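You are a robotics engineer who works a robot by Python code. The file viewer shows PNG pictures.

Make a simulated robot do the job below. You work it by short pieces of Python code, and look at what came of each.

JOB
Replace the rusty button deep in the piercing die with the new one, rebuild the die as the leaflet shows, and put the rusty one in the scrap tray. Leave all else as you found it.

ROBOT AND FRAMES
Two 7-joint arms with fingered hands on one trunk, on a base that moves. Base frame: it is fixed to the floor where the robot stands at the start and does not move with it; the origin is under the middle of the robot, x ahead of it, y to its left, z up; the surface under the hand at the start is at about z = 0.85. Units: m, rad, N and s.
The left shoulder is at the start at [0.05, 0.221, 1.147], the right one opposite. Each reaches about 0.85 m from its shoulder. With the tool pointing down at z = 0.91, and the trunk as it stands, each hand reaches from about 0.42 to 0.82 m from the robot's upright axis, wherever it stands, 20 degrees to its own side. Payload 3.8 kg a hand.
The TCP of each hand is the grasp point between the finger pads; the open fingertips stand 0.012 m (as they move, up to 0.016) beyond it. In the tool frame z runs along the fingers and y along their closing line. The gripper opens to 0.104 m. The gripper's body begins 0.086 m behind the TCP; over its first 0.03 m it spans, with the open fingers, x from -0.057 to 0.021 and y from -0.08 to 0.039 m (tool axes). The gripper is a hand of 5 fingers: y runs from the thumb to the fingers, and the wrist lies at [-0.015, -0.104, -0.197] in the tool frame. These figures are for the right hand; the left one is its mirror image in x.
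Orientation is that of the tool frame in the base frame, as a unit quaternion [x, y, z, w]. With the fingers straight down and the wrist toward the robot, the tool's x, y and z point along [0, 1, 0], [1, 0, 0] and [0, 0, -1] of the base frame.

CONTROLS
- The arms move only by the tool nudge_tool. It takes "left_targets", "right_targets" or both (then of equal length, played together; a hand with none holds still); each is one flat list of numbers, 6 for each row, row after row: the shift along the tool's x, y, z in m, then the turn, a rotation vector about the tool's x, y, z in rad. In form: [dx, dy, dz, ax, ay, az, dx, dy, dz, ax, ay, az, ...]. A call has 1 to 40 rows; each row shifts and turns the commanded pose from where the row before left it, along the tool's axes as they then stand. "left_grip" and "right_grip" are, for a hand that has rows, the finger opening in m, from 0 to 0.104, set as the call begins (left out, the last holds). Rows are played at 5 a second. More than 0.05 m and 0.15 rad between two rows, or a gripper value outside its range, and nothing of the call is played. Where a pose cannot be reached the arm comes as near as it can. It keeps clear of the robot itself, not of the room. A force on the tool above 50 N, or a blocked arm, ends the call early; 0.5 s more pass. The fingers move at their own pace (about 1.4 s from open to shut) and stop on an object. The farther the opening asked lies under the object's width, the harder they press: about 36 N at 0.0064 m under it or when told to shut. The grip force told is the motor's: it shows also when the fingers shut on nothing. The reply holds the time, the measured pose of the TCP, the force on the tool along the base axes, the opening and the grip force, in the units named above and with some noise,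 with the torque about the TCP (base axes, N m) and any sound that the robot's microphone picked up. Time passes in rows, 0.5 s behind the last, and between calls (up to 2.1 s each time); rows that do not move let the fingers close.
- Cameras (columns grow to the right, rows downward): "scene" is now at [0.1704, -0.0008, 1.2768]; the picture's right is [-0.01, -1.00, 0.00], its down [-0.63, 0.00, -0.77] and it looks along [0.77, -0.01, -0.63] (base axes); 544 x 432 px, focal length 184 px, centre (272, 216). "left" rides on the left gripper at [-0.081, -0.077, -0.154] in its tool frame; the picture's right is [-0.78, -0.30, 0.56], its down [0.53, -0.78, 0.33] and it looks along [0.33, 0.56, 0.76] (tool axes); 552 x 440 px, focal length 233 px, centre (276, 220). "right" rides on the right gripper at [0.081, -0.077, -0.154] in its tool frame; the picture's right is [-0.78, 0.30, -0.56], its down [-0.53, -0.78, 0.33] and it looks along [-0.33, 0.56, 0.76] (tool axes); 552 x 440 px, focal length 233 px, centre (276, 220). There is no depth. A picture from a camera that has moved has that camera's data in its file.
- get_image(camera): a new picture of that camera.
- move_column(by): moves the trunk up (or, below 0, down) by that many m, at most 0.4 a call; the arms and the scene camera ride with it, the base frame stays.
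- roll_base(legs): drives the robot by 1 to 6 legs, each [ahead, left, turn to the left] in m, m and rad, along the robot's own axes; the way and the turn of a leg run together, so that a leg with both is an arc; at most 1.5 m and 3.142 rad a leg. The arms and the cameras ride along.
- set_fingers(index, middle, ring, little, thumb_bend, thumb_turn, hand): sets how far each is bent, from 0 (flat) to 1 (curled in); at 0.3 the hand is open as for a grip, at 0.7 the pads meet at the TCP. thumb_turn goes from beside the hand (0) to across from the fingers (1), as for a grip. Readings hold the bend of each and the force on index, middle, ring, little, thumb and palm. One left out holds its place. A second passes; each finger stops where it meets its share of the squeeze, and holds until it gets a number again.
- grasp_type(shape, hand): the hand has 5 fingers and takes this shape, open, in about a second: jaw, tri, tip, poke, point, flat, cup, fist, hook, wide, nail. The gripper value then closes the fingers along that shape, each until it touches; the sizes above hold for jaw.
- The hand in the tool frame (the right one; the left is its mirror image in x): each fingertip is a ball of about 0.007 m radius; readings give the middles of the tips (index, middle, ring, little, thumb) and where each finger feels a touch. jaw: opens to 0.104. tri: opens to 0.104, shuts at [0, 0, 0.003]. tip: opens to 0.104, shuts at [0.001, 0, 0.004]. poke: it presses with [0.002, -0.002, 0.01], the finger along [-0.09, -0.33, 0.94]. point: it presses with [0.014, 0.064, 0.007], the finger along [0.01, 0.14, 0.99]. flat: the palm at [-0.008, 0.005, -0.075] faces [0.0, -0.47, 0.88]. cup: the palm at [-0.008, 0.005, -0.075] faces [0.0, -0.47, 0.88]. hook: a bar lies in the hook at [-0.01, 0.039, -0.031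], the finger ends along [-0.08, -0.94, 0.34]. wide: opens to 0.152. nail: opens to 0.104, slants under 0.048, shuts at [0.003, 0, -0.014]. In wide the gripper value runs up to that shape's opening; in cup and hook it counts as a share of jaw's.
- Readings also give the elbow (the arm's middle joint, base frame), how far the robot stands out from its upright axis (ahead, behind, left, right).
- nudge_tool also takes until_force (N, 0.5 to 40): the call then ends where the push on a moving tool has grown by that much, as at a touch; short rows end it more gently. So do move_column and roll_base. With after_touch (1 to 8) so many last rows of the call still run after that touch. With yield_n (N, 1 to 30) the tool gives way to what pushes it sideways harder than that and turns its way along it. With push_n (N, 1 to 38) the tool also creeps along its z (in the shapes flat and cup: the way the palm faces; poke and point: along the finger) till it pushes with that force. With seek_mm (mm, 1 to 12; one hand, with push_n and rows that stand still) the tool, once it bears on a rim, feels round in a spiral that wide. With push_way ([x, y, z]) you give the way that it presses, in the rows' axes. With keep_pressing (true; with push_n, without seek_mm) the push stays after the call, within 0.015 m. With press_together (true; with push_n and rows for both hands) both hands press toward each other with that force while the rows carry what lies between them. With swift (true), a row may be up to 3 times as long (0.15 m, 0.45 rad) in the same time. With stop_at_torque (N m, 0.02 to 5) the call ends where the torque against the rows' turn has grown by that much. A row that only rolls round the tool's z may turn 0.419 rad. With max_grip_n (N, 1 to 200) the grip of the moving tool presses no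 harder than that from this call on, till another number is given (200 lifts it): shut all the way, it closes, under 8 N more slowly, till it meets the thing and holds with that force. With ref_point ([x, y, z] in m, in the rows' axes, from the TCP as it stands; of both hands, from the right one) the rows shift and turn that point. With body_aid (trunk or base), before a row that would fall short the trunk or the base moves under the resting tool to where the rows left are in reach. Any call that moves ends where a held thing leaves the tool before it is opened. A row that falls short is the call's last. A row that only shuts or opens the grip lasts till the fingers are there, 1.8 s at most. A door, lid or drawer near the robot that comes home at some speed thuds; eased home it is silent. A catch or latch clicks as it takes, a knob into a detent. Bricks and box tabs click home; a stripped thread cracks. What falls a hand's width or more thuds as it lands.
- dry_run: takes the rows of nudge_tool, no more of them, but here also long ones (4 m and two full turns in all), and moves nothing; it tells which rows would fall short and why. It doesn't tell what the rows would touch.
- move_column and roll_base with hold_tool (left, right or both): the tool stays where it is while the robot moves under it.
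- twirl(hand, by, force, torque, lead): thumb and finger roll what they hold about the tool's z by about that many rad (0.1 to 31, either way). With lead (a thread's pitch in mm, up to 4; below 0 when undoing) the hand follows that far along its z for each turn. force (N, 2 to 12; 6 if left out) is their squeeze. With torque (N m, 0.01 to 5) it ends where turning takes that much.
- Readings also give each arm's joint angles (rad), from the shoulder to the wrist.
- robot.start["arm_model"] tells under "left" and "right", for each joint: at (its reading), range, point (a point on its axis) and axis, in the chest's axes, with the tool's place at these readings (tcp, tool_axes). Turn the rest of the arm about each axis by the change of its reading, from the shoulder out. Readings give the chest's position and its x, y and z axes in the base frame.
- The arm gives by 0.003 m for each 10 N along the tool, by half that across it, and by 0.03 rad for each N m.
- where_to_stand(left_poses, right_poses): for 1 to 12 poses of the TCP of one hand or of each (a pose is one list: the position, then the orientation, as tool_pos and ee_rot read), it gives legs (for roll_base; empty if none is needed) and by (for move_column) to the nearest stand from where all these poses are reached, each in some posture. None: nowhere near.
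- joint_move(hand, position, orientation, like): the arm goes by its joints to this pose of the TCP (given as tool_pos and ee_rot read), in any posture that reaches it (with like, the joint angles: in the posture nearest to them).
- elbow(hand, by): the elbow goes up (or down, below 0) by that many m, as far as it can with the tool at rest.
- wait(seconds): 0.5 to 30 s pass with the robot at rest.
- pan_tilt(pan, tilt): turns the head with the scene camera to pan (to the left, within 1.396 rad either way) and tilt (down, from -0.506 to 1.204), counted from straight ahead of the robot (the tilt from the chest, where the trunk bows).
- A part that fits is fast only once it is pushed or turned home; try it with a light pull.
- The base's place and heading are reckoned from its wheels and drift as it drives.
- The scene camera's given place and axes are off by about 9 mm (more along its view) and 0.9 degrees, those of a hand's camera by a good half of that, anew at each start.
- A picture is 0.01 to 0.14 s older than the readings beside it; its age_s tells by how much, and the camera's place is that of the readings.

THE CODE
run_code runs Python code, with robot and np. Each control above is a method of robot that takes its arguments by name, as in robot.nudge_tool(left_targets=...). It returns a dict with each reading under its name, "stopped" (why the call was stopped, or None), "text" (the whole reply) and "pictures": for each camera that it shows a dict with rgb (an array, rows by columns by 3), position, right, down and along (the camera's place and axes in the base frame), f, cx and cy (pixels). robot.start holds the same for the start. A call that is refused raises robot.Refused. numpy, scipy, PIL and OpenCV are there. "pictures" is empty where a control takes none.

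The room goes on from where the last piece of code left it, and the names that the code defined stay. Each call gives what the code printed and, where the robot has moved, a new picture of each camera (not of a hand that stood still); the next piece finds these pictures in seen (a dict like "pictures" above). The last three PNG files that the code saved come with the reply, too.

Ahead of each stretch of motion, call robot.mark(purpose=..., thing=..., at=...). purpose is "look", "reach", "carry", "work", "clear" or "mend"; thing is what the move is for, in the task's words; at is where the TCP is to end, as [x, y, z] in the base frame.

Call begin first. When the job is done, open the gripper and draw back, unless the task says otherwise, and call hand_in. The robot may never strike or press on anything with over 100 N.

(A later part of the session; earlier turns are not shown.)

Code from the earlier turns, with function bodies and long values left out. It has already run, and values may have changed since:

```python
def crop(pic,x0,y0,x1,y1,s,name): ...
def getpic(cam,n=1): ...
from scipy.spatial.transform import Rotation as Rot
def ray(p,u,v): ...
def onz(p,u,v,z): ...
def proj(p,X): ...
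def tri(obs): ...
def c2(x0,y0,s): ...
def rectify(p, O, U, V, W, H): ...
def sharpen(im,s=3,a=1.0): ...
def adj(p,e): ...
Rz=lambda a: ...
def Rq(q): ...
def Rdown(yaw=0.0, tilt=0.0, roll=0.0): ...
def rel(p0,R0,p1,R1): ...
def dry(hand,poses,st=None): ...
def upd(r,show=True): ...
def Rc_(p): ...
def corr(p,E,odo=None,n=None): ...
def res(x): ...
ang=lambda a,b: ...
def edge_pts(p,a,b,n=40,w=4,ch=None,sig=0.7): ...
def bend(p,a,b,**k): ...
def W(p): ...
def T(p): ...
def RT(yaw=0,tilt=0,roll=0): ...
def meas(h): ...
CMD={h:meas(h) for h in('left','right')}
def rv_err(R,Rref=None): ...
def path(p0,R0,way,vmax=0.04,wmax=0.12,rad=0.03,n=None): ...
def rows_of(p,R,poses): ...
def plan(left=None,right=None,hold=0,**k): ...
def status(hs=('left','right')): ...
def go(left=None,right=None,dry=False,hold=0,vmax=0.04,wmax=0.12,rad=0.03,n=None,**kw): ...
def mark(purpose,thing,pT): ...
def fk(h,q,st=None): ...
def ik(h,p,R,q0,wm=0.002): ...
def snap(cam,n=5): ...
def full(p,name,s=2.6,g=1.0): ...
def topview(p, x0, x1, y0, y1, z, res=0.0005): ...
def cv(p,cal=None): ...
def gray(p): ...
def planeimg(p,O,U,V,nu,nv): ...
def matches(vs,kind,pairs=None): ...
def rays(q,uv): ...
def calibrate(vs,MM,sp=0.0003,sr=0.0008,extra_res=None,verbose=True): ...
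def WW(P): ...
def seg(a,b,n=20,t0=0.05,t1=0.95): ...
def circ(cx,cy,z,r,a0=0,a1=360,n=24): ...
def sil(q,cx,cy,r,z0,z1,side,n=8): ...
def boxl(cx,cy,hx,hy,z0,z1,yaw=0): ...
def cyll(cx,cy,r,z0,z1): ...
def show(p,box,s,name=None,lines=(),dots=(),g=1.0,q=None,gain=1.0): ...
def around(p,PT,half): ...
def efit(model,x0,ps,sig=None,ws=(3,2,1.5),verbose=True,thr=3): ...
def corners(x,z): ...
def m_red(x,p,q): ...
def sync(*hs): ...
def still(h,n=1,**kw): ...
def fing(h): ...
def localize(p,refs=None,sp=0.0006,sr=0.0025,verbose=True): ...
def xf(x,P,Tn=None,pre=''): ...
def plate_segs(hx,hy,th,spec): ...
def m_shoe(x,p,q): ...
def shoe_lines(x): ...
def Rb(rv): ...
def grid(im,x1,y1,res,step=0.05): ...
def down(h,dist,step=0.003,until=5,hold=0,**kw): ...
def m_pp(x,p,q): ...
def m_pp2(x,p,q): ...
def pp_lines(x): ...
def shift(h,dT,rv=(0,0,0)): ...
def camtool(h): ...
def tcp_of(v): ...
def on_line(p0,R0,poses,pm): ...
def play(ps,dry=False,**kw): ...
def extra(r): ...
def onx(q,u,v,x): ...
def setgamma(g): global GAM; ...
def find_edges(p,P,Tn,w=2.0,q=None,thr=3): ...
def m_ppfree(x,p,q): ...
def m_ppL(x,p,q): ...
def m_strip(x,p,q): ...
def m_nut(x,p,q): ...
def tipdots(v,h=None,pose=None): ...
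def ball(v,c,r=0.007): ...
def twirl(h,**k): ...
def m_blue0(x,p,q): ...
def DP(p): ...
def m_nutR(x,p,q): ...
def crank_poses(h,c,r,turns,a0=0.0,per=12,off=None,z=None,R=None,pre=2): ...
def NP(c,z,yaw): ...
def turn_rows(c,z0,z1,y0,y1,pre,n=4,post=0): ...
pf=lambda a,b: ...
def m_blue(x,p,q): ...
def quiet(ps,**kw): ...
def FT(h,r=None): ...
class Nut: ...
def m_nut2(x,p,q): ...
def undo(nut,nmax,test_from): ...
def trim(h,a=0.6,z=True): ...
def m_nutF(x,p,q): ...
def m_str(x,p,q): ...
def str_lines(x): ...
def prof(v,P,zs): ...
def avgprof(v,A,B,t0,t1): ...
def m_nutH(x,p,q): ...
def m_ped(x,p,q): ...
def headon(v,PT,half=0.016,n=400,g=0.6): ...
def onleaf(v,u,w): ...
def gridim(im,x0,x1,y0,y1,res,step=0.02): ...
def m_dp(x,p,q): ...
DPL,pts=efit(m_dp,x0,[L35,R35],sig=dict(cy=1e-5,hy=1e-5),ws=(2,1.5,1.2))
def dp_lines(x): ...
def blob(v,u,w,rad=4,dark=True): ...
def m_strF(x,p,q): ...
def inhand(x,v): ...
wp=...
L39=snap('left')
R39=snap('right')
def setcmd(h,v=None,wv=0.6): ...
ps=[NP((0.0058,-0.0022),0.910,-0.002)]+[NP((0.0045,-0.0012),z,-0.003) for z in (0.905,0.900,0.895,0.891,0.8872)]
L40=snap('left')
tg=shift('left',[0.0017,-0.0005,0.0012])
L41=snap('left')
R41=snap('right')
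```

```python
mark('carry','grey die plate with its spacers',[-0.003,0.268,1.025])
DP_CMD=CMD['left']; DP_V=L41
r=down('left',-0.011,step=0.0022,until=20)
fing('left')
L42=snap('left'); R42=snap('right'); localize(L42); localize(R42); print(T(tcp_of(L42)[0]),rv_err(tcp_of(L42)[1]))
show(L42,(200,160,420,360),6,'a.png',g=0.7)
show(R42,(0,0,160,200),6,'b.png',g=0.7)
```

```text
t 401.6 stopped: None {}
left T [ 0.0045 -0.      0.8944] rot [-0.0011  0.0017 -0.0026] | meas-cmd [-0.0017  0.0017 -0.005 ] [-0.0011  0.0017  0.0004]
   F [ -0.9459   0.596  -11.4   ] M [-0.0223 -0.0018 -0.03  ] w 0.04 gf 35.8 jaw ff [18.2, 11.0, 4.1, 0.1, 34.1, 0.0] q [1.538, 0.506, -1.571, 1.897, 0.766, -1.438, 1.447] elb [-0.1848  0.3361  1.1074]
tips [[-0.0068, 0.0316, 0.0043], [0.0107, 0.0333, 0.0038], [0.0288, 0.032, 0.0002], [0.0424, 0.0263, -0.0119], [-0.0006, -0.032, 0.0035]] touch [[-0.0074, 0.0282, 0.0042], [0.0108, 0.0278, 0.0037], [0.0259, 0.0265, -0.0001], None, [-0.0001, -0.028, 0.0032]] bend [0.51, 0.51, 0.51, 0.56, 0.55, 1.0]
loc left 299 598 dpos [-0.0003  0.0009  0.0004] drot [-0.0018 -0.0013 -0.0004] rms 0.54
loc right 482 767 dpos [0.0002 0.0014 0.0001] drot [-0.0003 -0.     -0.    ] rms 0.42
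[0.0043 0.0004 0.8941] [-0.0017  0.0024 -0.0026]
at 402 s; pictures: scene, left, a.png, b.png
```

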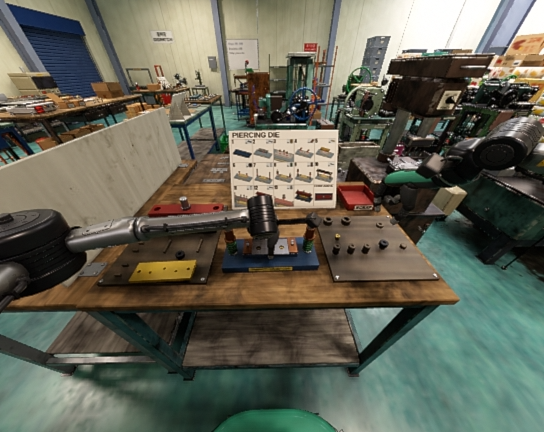

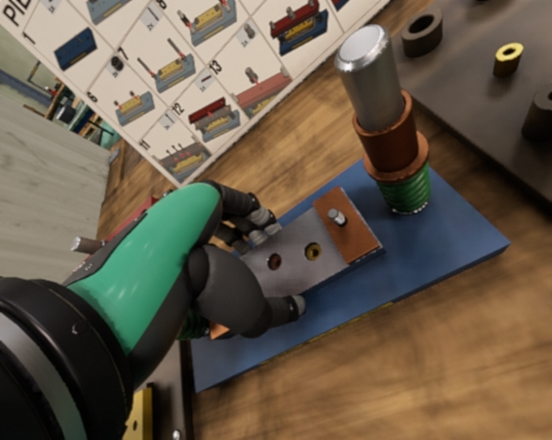

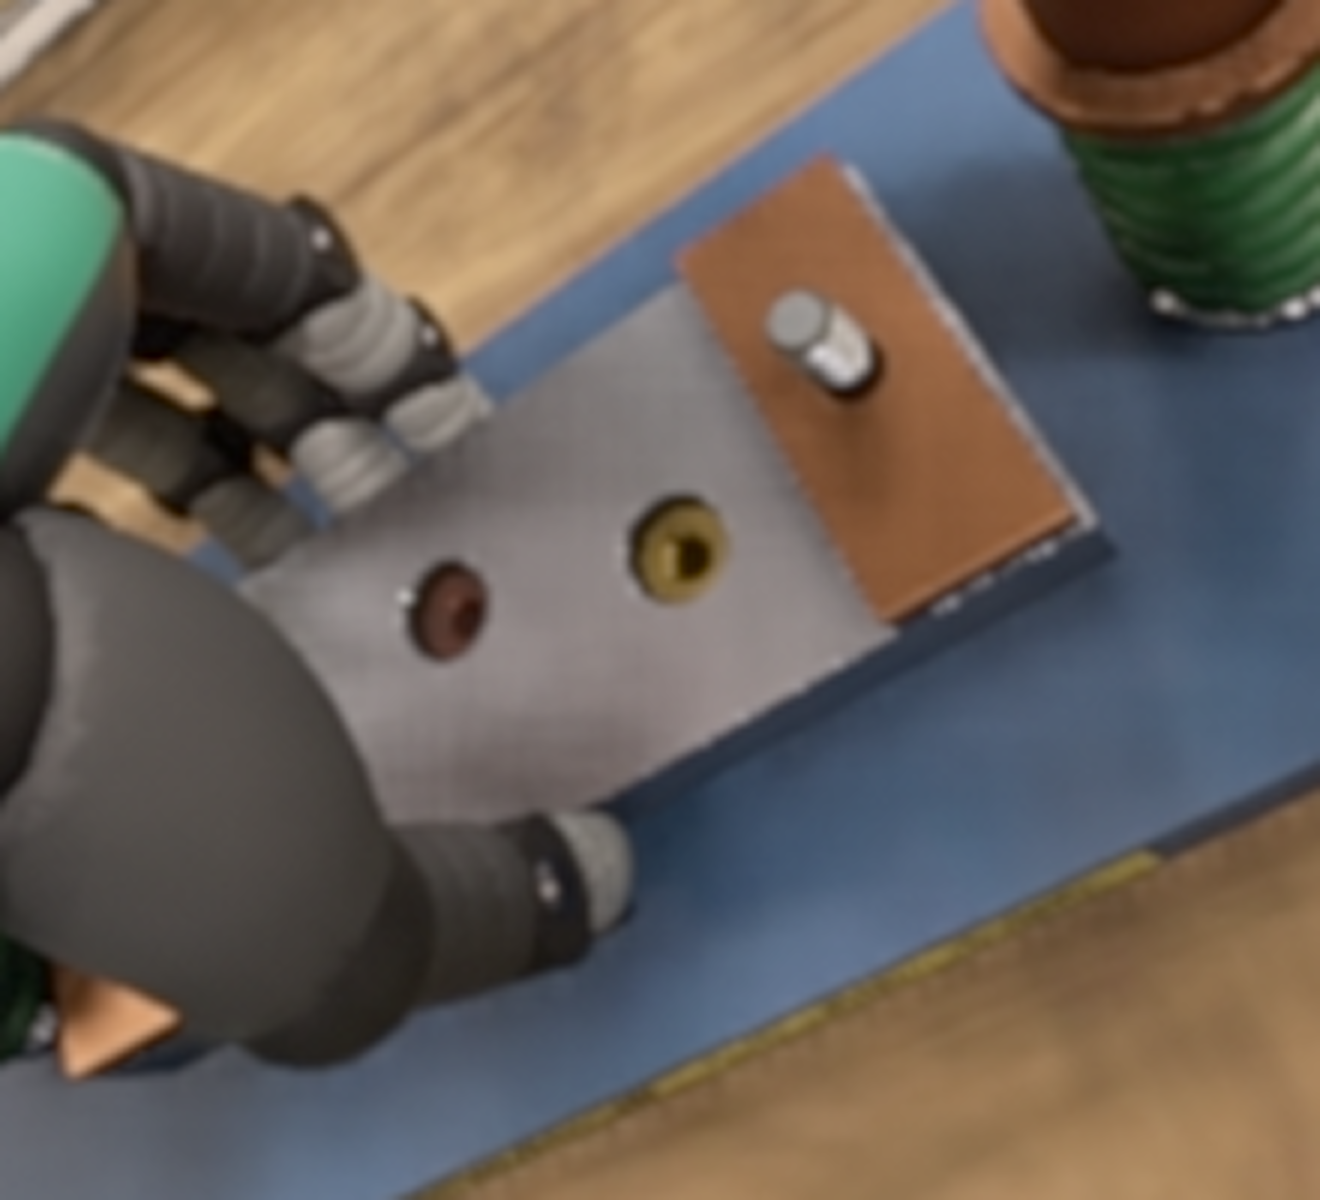

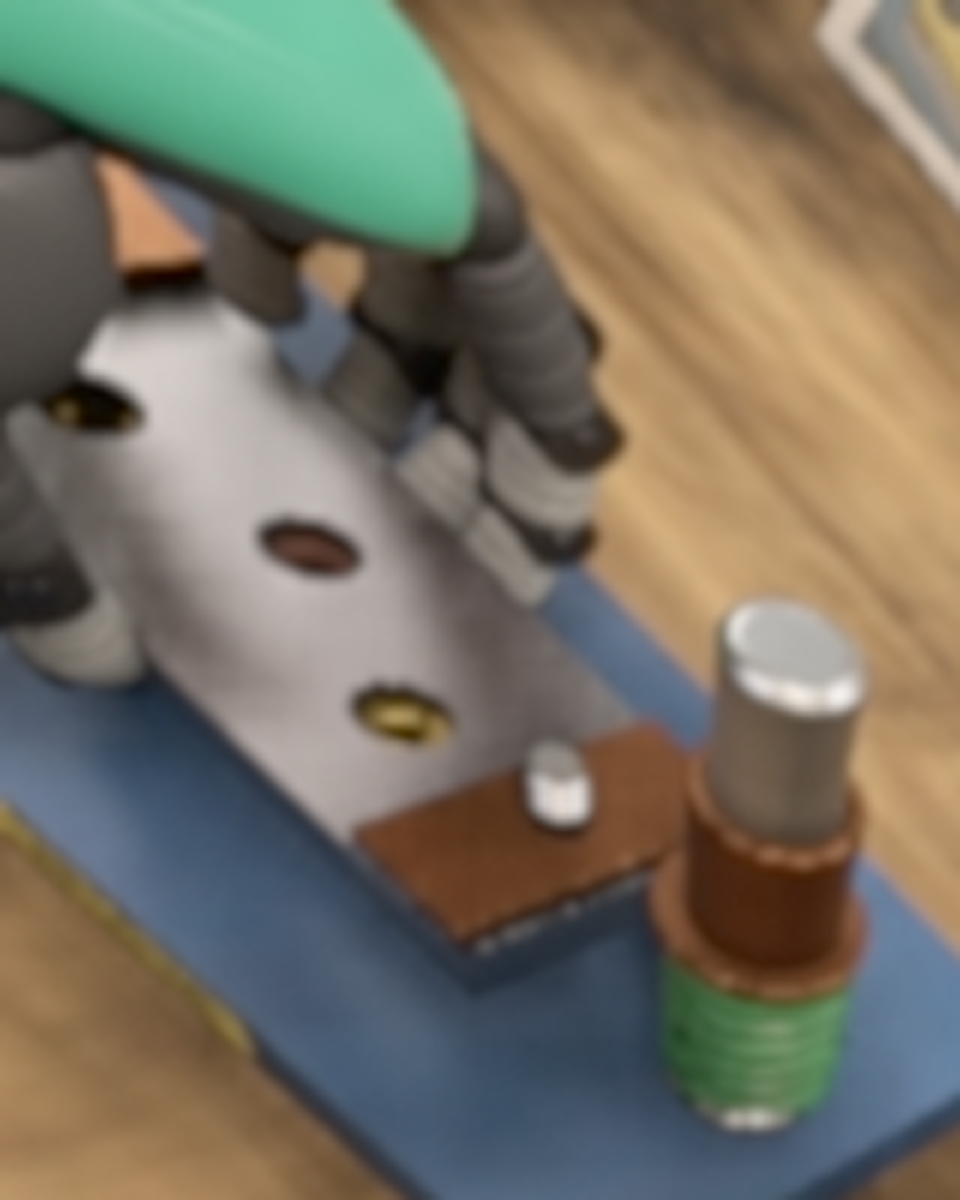

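```python
Rd=Rz(-DPL['yaw']); HOLES=[(Rd@[DPL['x%d'%i]-DPL['cx'],DPL['y%d'%i]-DPL['cy'],0])[:2] for i in range(3)]; print(HOLES)
HOLES=[(-0.0047,-0.0326),(0.0050,0.0),(-0.0047,0.0326)]
SP=dict(sy0=0.0515,sy1=0.0755,sx=0.0272,sh=0.0055)
def m_dpF(x,p,q):
    s={k:x.get(k,SP[k]) for k in SP}; hx,hy=0.0282,0.0766; rh=x.get('rh',0.0072)
    def sp(a,b,n,t0=.05,t1=.95): return seg([a[0]*s['sx'],a[1],s['sh']],[b[0]*s['sx'],b[1],s['sh']],n,t0,t1)
    if p['cam']=='left':
        L=plate_segs(hx,hy,0.015,[('FL','FR',14,.6,.8),('FR','BR',10,.05,.95),('BR','BL',10,.2,.34)])
        L+=[circ(*HOLES[0],0,rh,-70,110,12),circ(*HOLES[1],0,rh,-70,110,10)]
        L+=[sp((-1,-s['sy0']),(1,-s['sy0']),10),sp((1,-s['sy0']),(1,-s['sy1']),6),sp((-1,-s['sy0']),(-1,-s['sy1']),6),sp((-1,s['sy1']),(-1,s['sy0']),5,.1,.7),sp((-1,s['sy1']),(1,s['sy1']),4,.04,.2)]
    else:
        L=plate_segs(hx,hy,0.015,[('FL','FR',10,.6,.8),('BR','BL',6,.22,.3)])
        L+=[circ(*HOLES[0],0,rh,-60,150,12),circ(*HOLES[1],0,rh,-60,150,12)]
        L+=[sp((-1,-s['sy0']),(1,-s['sy0']),10),sp((-1,-s['sy1']),(1,-s['sy1']),8,.05,.6),sp((-1,-s['sy0']),(-1,-s['sy1']),6)]
    return [xf(x,*l) for l in L]
def dpF_lines(x):
    L=boxl(0,0,0.0282,0.0766,-0.015,0)+[circ(*h,0,0.0072,0,359.9,40)[0] for h in HOLES]
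    for sg in(-1,1): L+=boxl(0,sg*(SP['sy0']+SP['sy1'])/2,SP['sx'],(SP['sy1']-SP['sy0'])/2,0,SP['sh'])[1:2]
    return [xf(x,l) for l in L]
x,pts=efit(m_dpF,dict(x=0.0047,y=0.0015,z=0.893,rx=0,ry=0,rz=0.02,rh=0.0072,**SP),[L42,R42],sig=dict(x=.001,y=.001,z=.003,rx=.05,ry=.03,rz=.02,rh=.0003,sy0=.002,sy1=.002,sx=.001,sh=.001))
SP={k:x[k] for k in SP}; X42=x
print(inhand(x,L42))
show(L42,(200,160,420,360),6,'a.png',g=0.7,lines=dpF_lines(x),dots=pts[0])
show(R42,(0,0,160,200),6,'b.png',g=0.7,lines=dpF_lines(x),dots=pts[1])
```

```text
[array([-0.0043, -0.0328]), array([0.005 , 0.0001]), array([-0.0051,  0.0325])]
edges [(87, 87), (58, 64)] med px 0.1 {'x': (0.00473, 7e-05), 'y': (0.00119, 7e-05), 'z': (0.89452, 0.00017), 'rx': (0.02883, 0.00373), 'ry': (-0.00354, 0.00382), 'rz': (0.02636, 0.00149), 'rh': (0.0067, 6e-05), 'sy0': (0.05134, 0.00011), 'sy1': (0.07502, 0.00022), 'sx': (0.02791, 8e-05), 'sh': (0.00608, 0.00015)}
(array([0.0004, 0.0008, 0.0004]), array([ 0.0305, -0.006 ,  0.029 ]))
at 402 s; pictures: a.png, b.png
```

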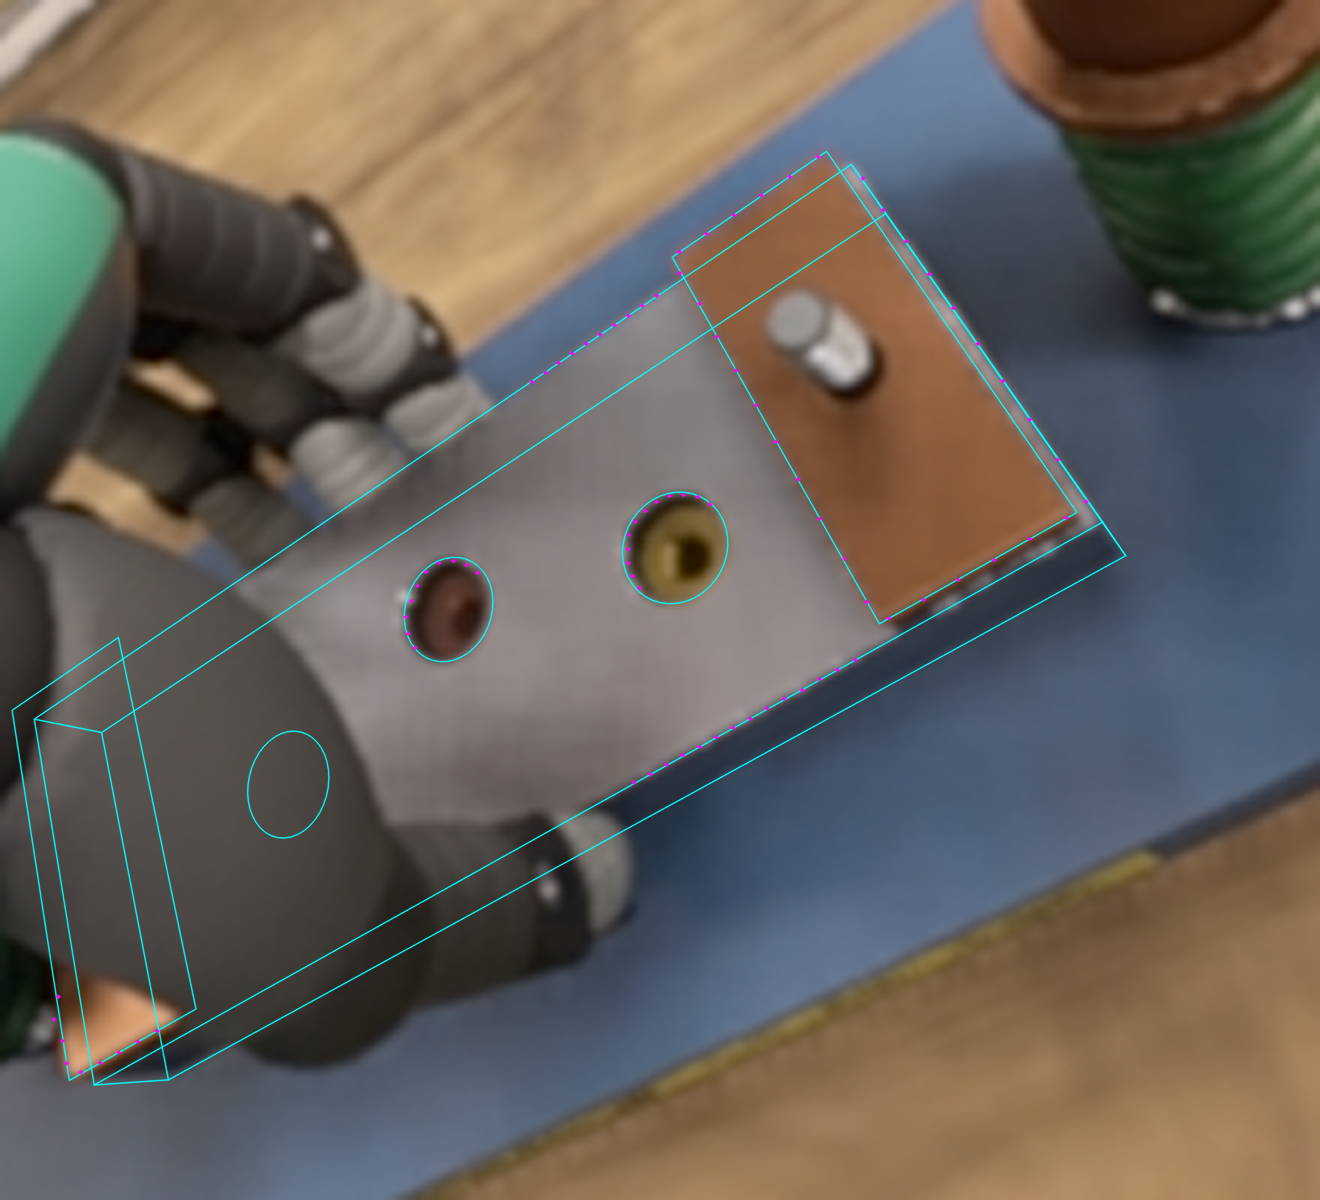

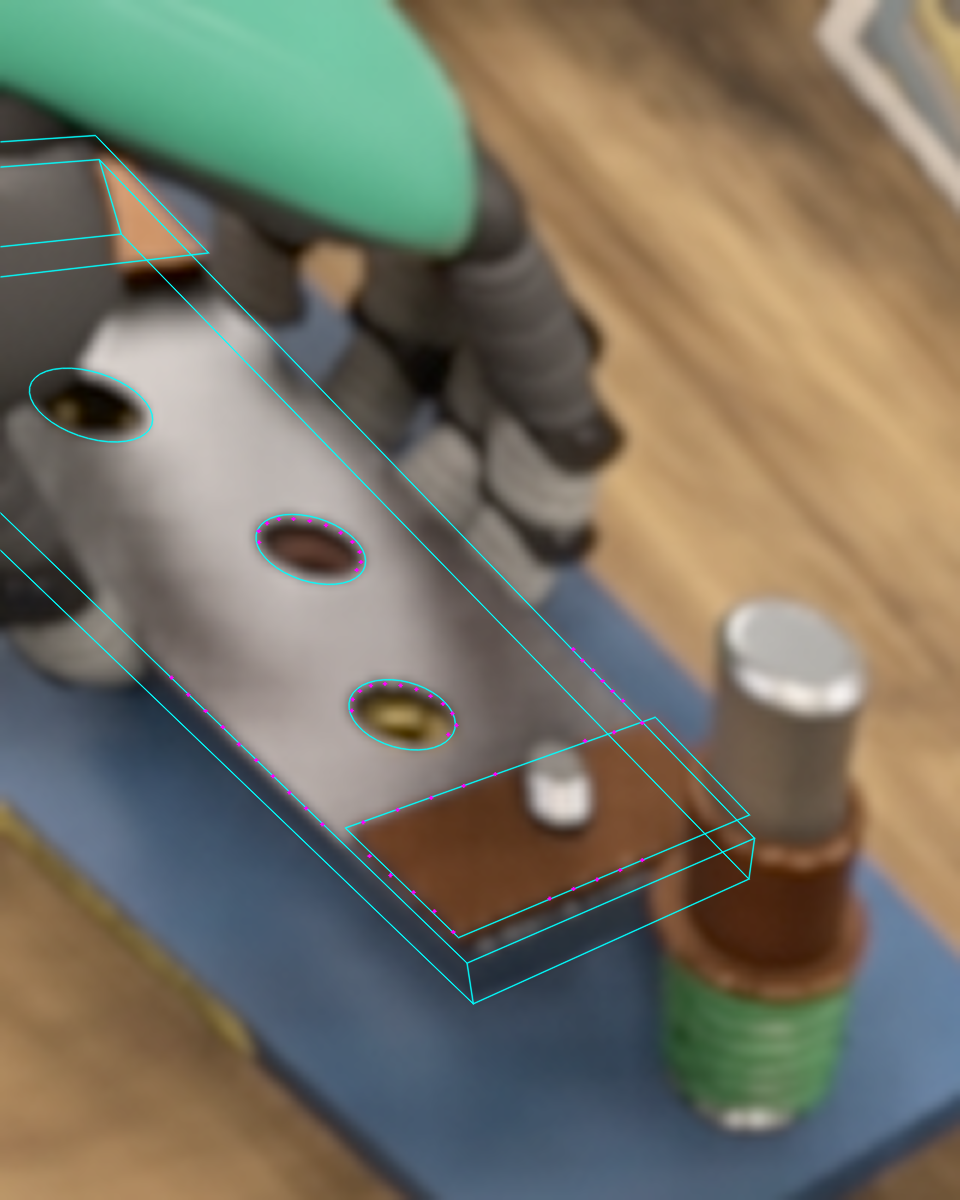

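```python
def fit_dp(vs,x0,verbose=False,ws=(3,2,1.5)):
    x,pts=efit(m_dpF,dict(x0,rh=0.0067),vs,sig=dict(x=.002,y=.002,z=.003,rx=.05,ry=.03,rz=.03,rh=1e-5),verbose=verbose,ws=ws)
    x.pop('rh'); return x,pts
fmt=lambda x:{k:round(float(v),4) for k,v in x.items()}
base=dict(x=0.0047,y=0.0015,z=0.889,rx=0,ry=0,rz=0.02)
for vs,z in (([L41,R41],0.889),([L39,R39],0.889),([L42,R42],0.894),([L41],0.889),([L42],0.894)):
    x,pts=fit_dp(vs,dict(base,z=z)); print(fmt(x),inhand(x,vs[0]))
```

```text
{'x': 0.0048, 'y': 0.0014, 'z': 0.8893, 'rx': 0.0164, 'ry': -0.0002, 'rz': 0.0226} (array([0.0008, 0.0012, 0.0013]), array([ 0.0182, -0.0027,  0.027 ]))
{'x': 0.0047, 'y': 0.0013, 'z': 0.8897, 'rx': 0.0188, 'ry': 0.0081, 'rz': 0.0229} (array([-0.0024,  0.0043, -0.0253]), array([0.0201, 0.0067, 0.0236]))
{'x': 0.0047, 'y': 0.0012, 'z': 0.8945, 'rx': 0.0288, 'ry': -0.0034, 'rz': 0.0264} (array([0.0004, 0.0008, 0.0004]), array([ 0.0305, -0.0058,  0.029 ]))
{'x': 0.0049, 'y': 0.0014, 'z': 0.8892, 'rx': 0.0161, 'ry': -0.0012, 'rz': 0.0222} (array([0.0009, 0.0012, 0.0012]), array([ 0.0179, -0.0036,  0.0266]))
{'x': 0.0048, 'y': 0.0012, 'z': 0.8945, 'rx': 0.0288, 'ry': -0.0041, 'rz': 0.0258} (array([0.0005, 0.0008, 0.0004]), array([ 0.0305, -0.0066,  0.0284]))
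at 402 s; pictures: none, as the robot has not moved
```

```python
DP_BIAS=dict(rx=0.017,ry=0.002)
ps=[shift('left',[0,0,z],[-0.010*min(1,z/0.005),0,-0.002*min(1,z/0.005)]) for z in (0.0025,0.005,0.008,0.011,0.014,0.018,0.022,0.026,0.030,0.034,0.038,0.042,0.046)]
r=play({'left':ps},until_force=7)
fing('left')
L43=snap('left'); R43=snap('right'); S43=snap('scene',6); localize(L43); localize(R43); pT=T(tcp_of(L43)[0]); print(pT,rv_err(tcp_of(L43)[1]))
x,pts=fit_dp([L43,R43],dict(base,z=pT[2]+0.0004,rx=0.017)); print(fmt(x),inhand(x,L43)); X43=x
show(L43,(200,160,420,360),5,'a.png',g=0.7,lines=dpF_lines(x))
show(R43,(0,0,160,200),5,'b.png',g=0.7,lines=dpF_lines(x))
show(S43,(215,205,325,280),10,'c.png',g=0.7)
```

```text
t 405.4 stopped: None {}
left T [0.0039 0.0005 0.9438] rot [-0.0122 -0.0034 -0.0054] | meas-cmd [-0.0023  0.0022 -0.0016] [-0.0022 -0.0034 -0.0003]
   F [  0.2794   0.4266 -10.7   ] M [-0.0093  0.0037  0.01  ] w 0.0394 gf 35.8 jaw ff [19.1, 10.9, 4.3, 0.0, 34.5, 0.1] q [1.593, 0.515, -1.491, 1.925, 0.848, -1.508, 1.408] elb [-0.1853  0.3351  1.1258]
tips [[-0.0068, 0.0316, 0.0043], [0.0107, 0.0333, 0.0038], [0.027, 0.0325, 0.0016], [0.0424, 0.0263, -0.0119], [-0.0007, -0.0331, 0.0035]] touch [[-0.0076, 0.0286, 0.0047], [0.0112, 0.0264, 0.0049], [0.0269, 0.0275, 0.001], None, [-0.0012, -0.0283, 0.003]] bend [0.51, 0.51, 0.51, 0.56, 0.55, 1.0]
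loc left 315 788 dpos [0.0018 0.001  0.0006] drot [-0.0001  0.0006 -0.0004] rms 0.5
loc right 463 761 dpos [0.0002 0.0014 0.0001] drot [-0.0003 -0.0001 -0.0001] rms 0.43
[0.004  0.0004 0.9434] [-0.0098 -0.0042 -0.0027]
{'x': 0.0041, 'y': 0.0013, 'z': 0.9435, 'rx': 0.0147, 'ry': 0.0024, 'rz': 0.034} (array([0.0002, 0.0009, 0.    ]), array([0.0246, 0.0065, 0.0367]))
at 405 s; pictures: scene, left, a.png, b.png, c.png
```

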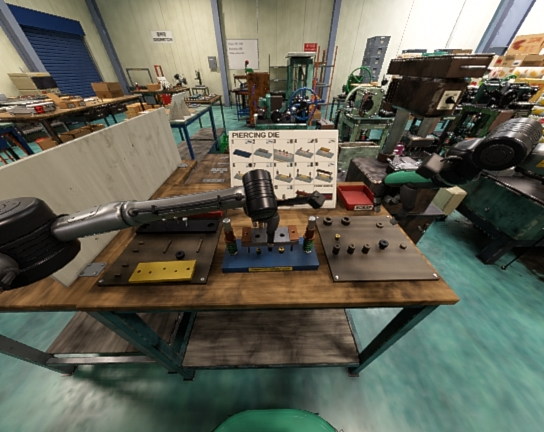

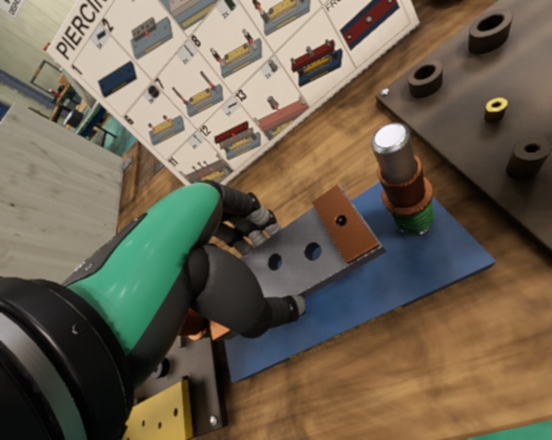

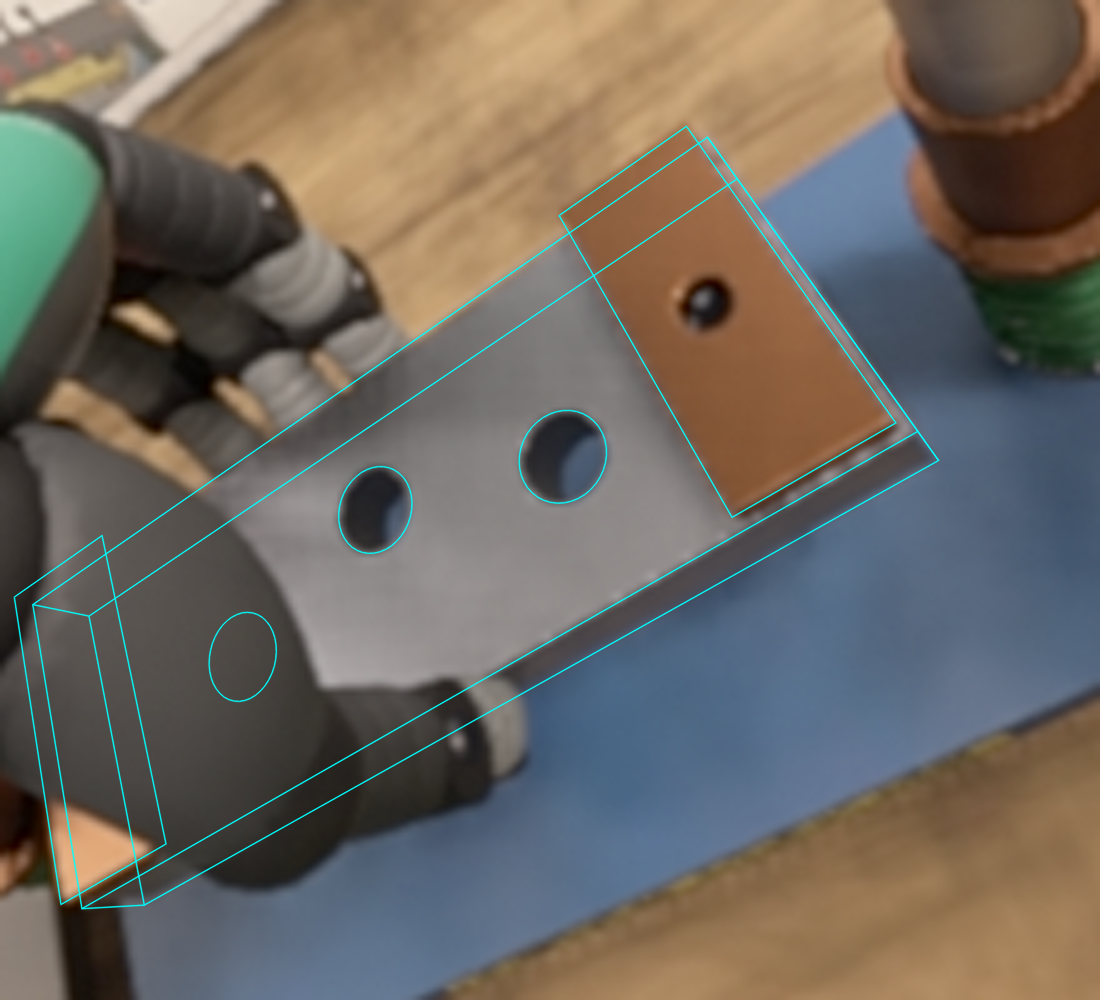

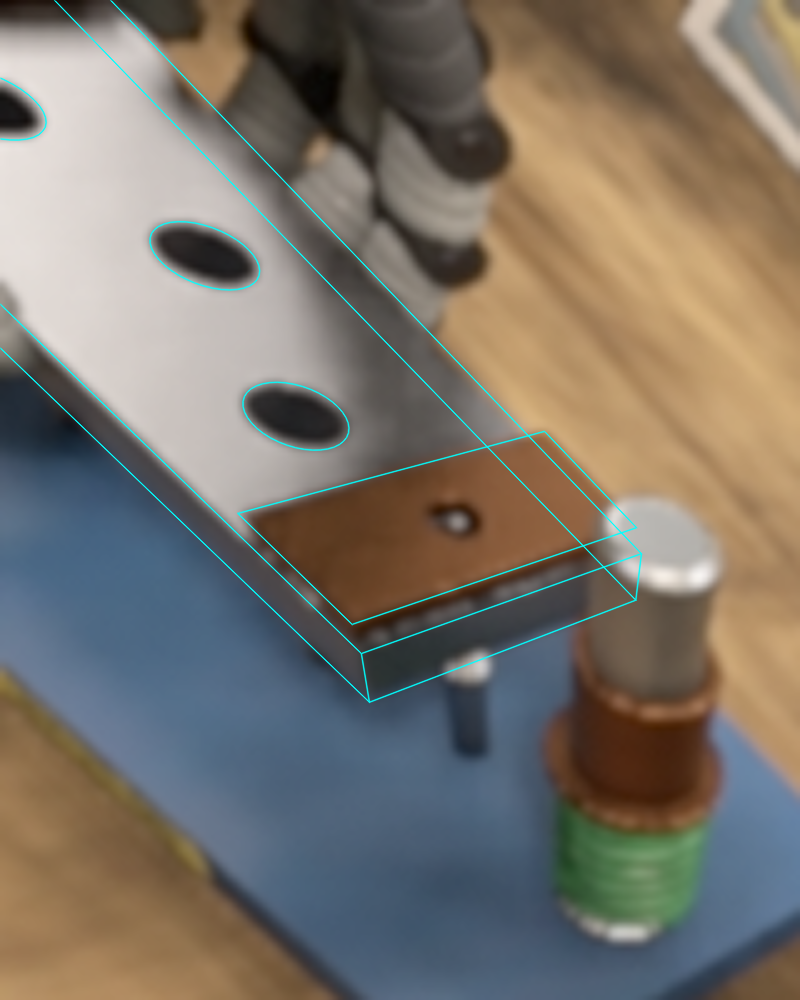

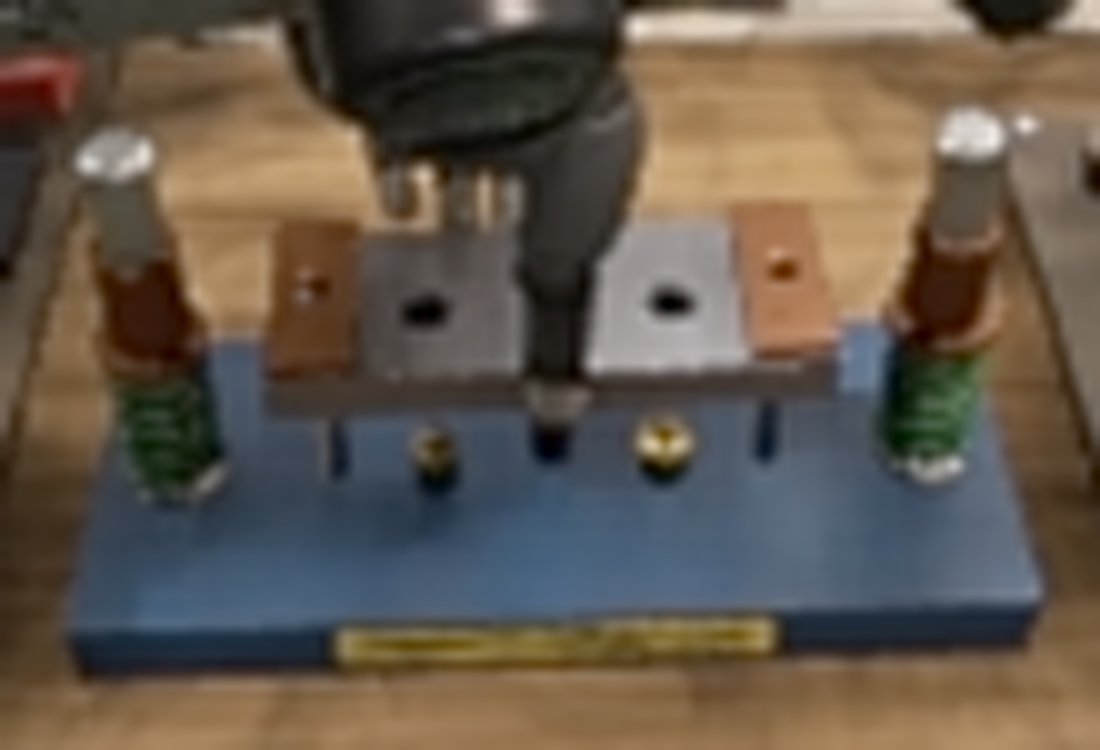

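```python
DP_UP=CMD['left']
Rc=CMD['left'][1]
def NPr(c,z,yaw,R0): return (W([c[0],c[1],z]),Rb([0,0,yaw])@R0)
wp=[NPr((0.006,-0.002),1.0,0,Rc),NPr((0.005,0.04),1.036,-0.02,Rc),NPr((0.001,0.20),1.036,-0.22,Rc),NPr((-0.001,0.266),1.03,-0.33,Rc)]
r=go(left=wp,rad=0.02,vmax=0.018,wmax=0.04)
L44=snap('left'); R44=snap('right'); S44=snap('scene',8); localize(L44); localize(R44)
pT=T(tcp_of(L44)[0]); x,pts=fit_dp([L44],dict(base,x=pT[0],y=pT[1]+.001,z=pT[2]+0.0004,rx=0.017,rz=-0.3)); print(fmt(x),inhand(x,L44))
show(L44,(420,20,552,190),7,'a.png',g=0.7,lines=dp_lines(DPL)[-3:])
show(R44,(0,20,130,180),7,'b.png',g=0.7,lines=dp_lines(DPL)[-3:])
show(L44,(200,160,420,360),4,'c.png',g=0.7,lines=dpF_lines(x))
```

```text
t 410.2 stopped: None {}
left T [-0.0057  0.2693  1.0288] rot [-0.0062  0.0055 -0.3371] | meas-cmd [-0.0047  0.0033 -0.0012] [ 0.0043  0.0032 -0.0022]
   F [  0.1119   0.2783 -11.1   ] M [0.0112 0.0278 0.    ] w 0.0396 gf 35.4 jaw ff [18.5, 11.9, 5.1, 0.1, 35.3, 0.0] q [1.564, 1.358, -1.189, 2.04, 1.435, -1.196, 0.372] elb [-0.3624  0.4969  1.1521]
loc left 612 607 dpos [0.0008 0.0005 0.0001] drot [ 0.0001 -0.0002  0.0006] rms 0.42
loc right 578 767 dpos [0.0003 0.0013 0.0001] drot [-0.0003  0.      0.0001] rms 0.42
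{'x': -0.0035, 'y': 0.2685, 'z': 1.0284, 'rx': 0.0161, 'ry': -0.0002, 'rz': -0.2941} (array([ 0.0004,  0.0014, -0.0005]), array([ 0.0219, -0.0011,  0.0423]))
at 410 s; pictures: scene, left, a.png, b.png, c.png
```

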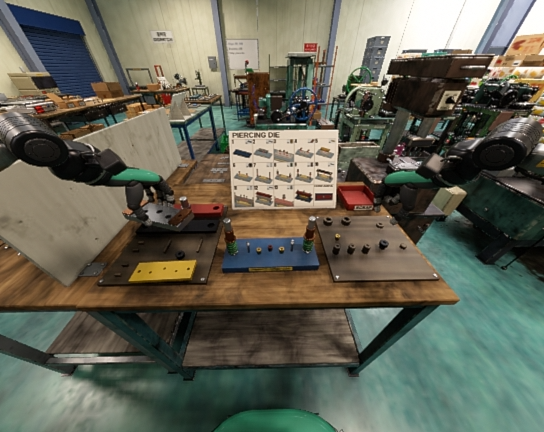

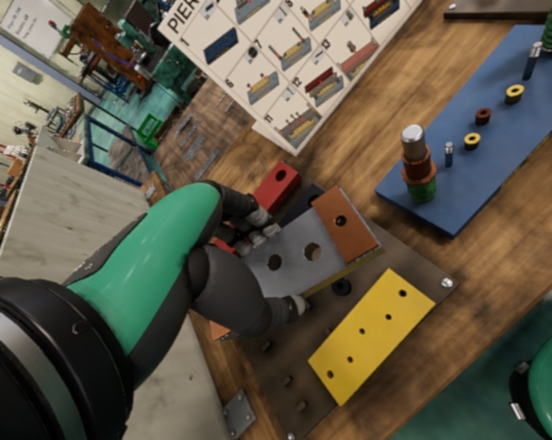

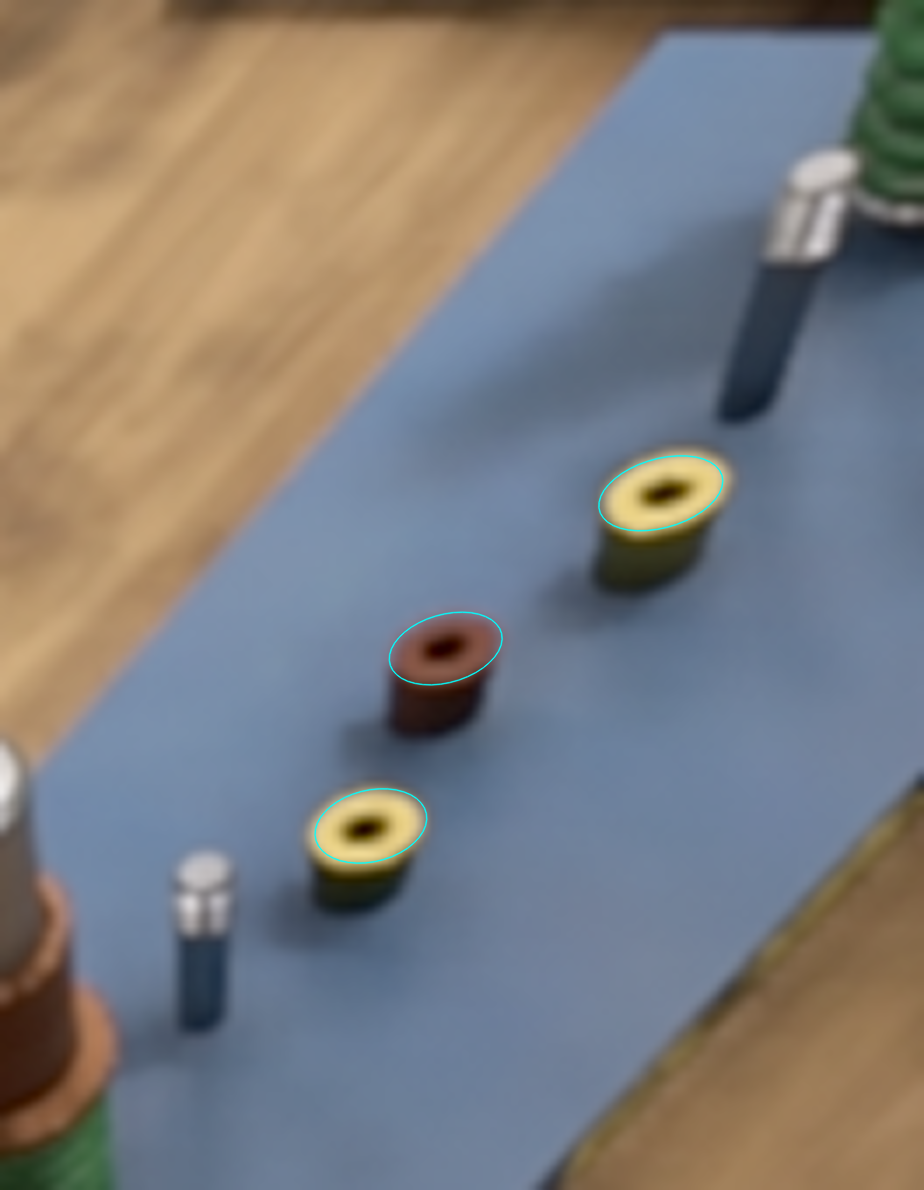

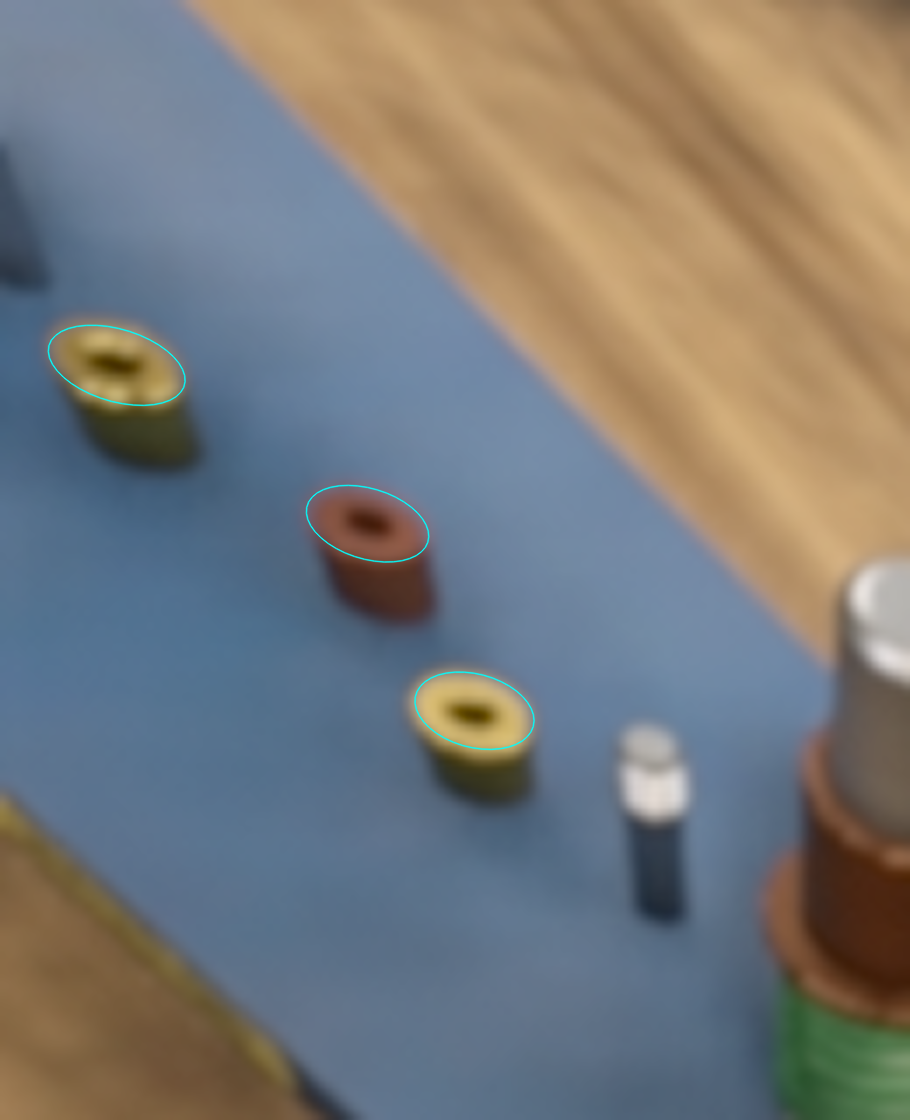

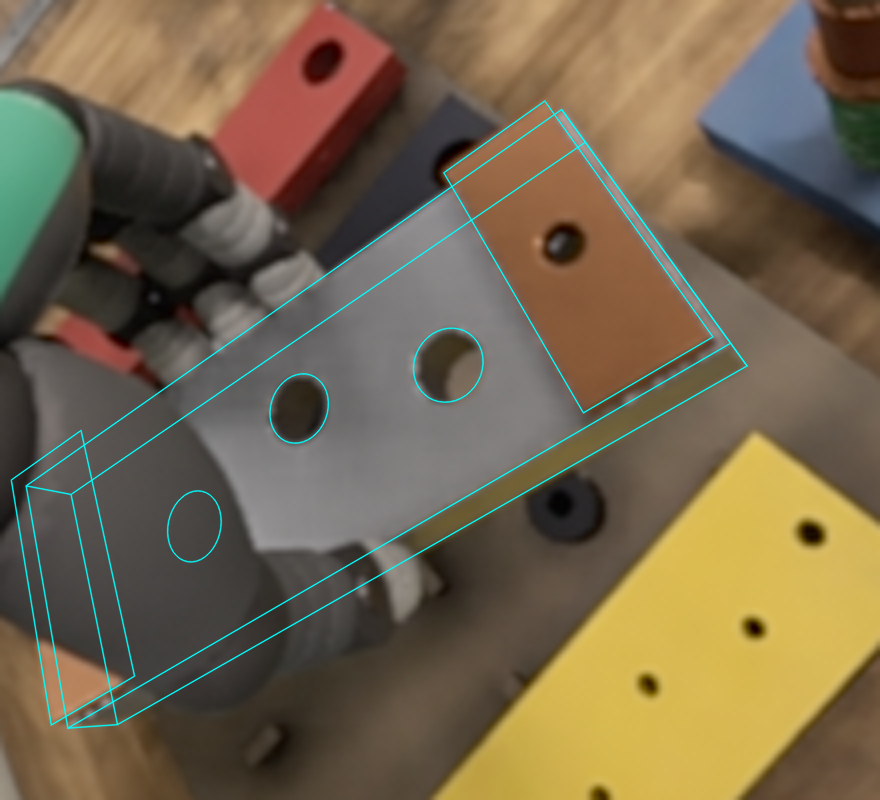

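```python
BR_=np.array([DPL['x1'],DPL['y1']])
mark('reach','rusty button',[BR_[0],BR_[1],0.8885])
setcmd('right',R44)
wp=[NP((0.0,-0.17),1.03,0.25),NP((0.008,-0.03),1.03,0.17),NP(BR_,0.98,0.15),NP(BR_,0.915,0.15)]
go(right=wp,dry=True)
r=go(right=wp,rad=0.04,right_grip=0.028)
fing('right')
R45=snap('right'); L45=snap('left'); localize(R45); localize(L45); print(T(tcp_of(R45)[0]),rv_err(tcp_of(R45)[1]))
bl=[l for i in range(3) for l in cyll(DPL['x%d'%i],DPL['y%d'%i],0.0066,0.875,0.889)]
show(R45,around(R45,[BR_[0],BR_[1],0.895],70),7,'a.png',g=0.7,lines=bl)
show(L45,(420,20,552,190),6,'b.png',g=0.7,lines=bl)
```

```text
12 rows: every row is in reach
t 413.7 stopped: None {}
right T [ 0.0097 -0.0001  0.9163] rot [ 0.0011 -0.0017  0.1528] | meas-cmd [-0.0001 -0.0018  0.0013] [ 0.0012 -0.0016  0.0028]
   F [ 0.7432  0.24   -0.4   ] M [0. 0. 0.] w 0.0265 gf 0.0 tip ff [0.1, 0.0, 0.0, 0.0, 0.0, 0.1] q [1.719, 0.527, -1.682, 1.899, -2.231, 1.276, -1.791] elb [-0.1876 -0.3463  1.1504]
tips [[0.0001, 0.0219, 0.0048], [-0.0094, -0.0039, -0.0464], [-0.0251, -0.0069, -0.0559], [-0.0359, -0.0078, -0.0619], [0.0004, -0.0225, 0.003]] touch None bend [0.59, 0.93, 0.95, 0.96, 0.6, 1.0]
loc right 324 1019 dpos [-0.0004 -0.0011  0.001 ] drot [-0.0009  0.0004 -0.0002] rms 0.43
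loc left 498 605 dpos [0.0008 0.0005 0.0003] drot [ 0.0002 -0.0001  0.0007] rms 0.44
[ 0.0087 -0.      0.9176] [ 0.0012 -0.002   0.1523]
at 414 s; pictures: scene, right, a.png, b.png
```

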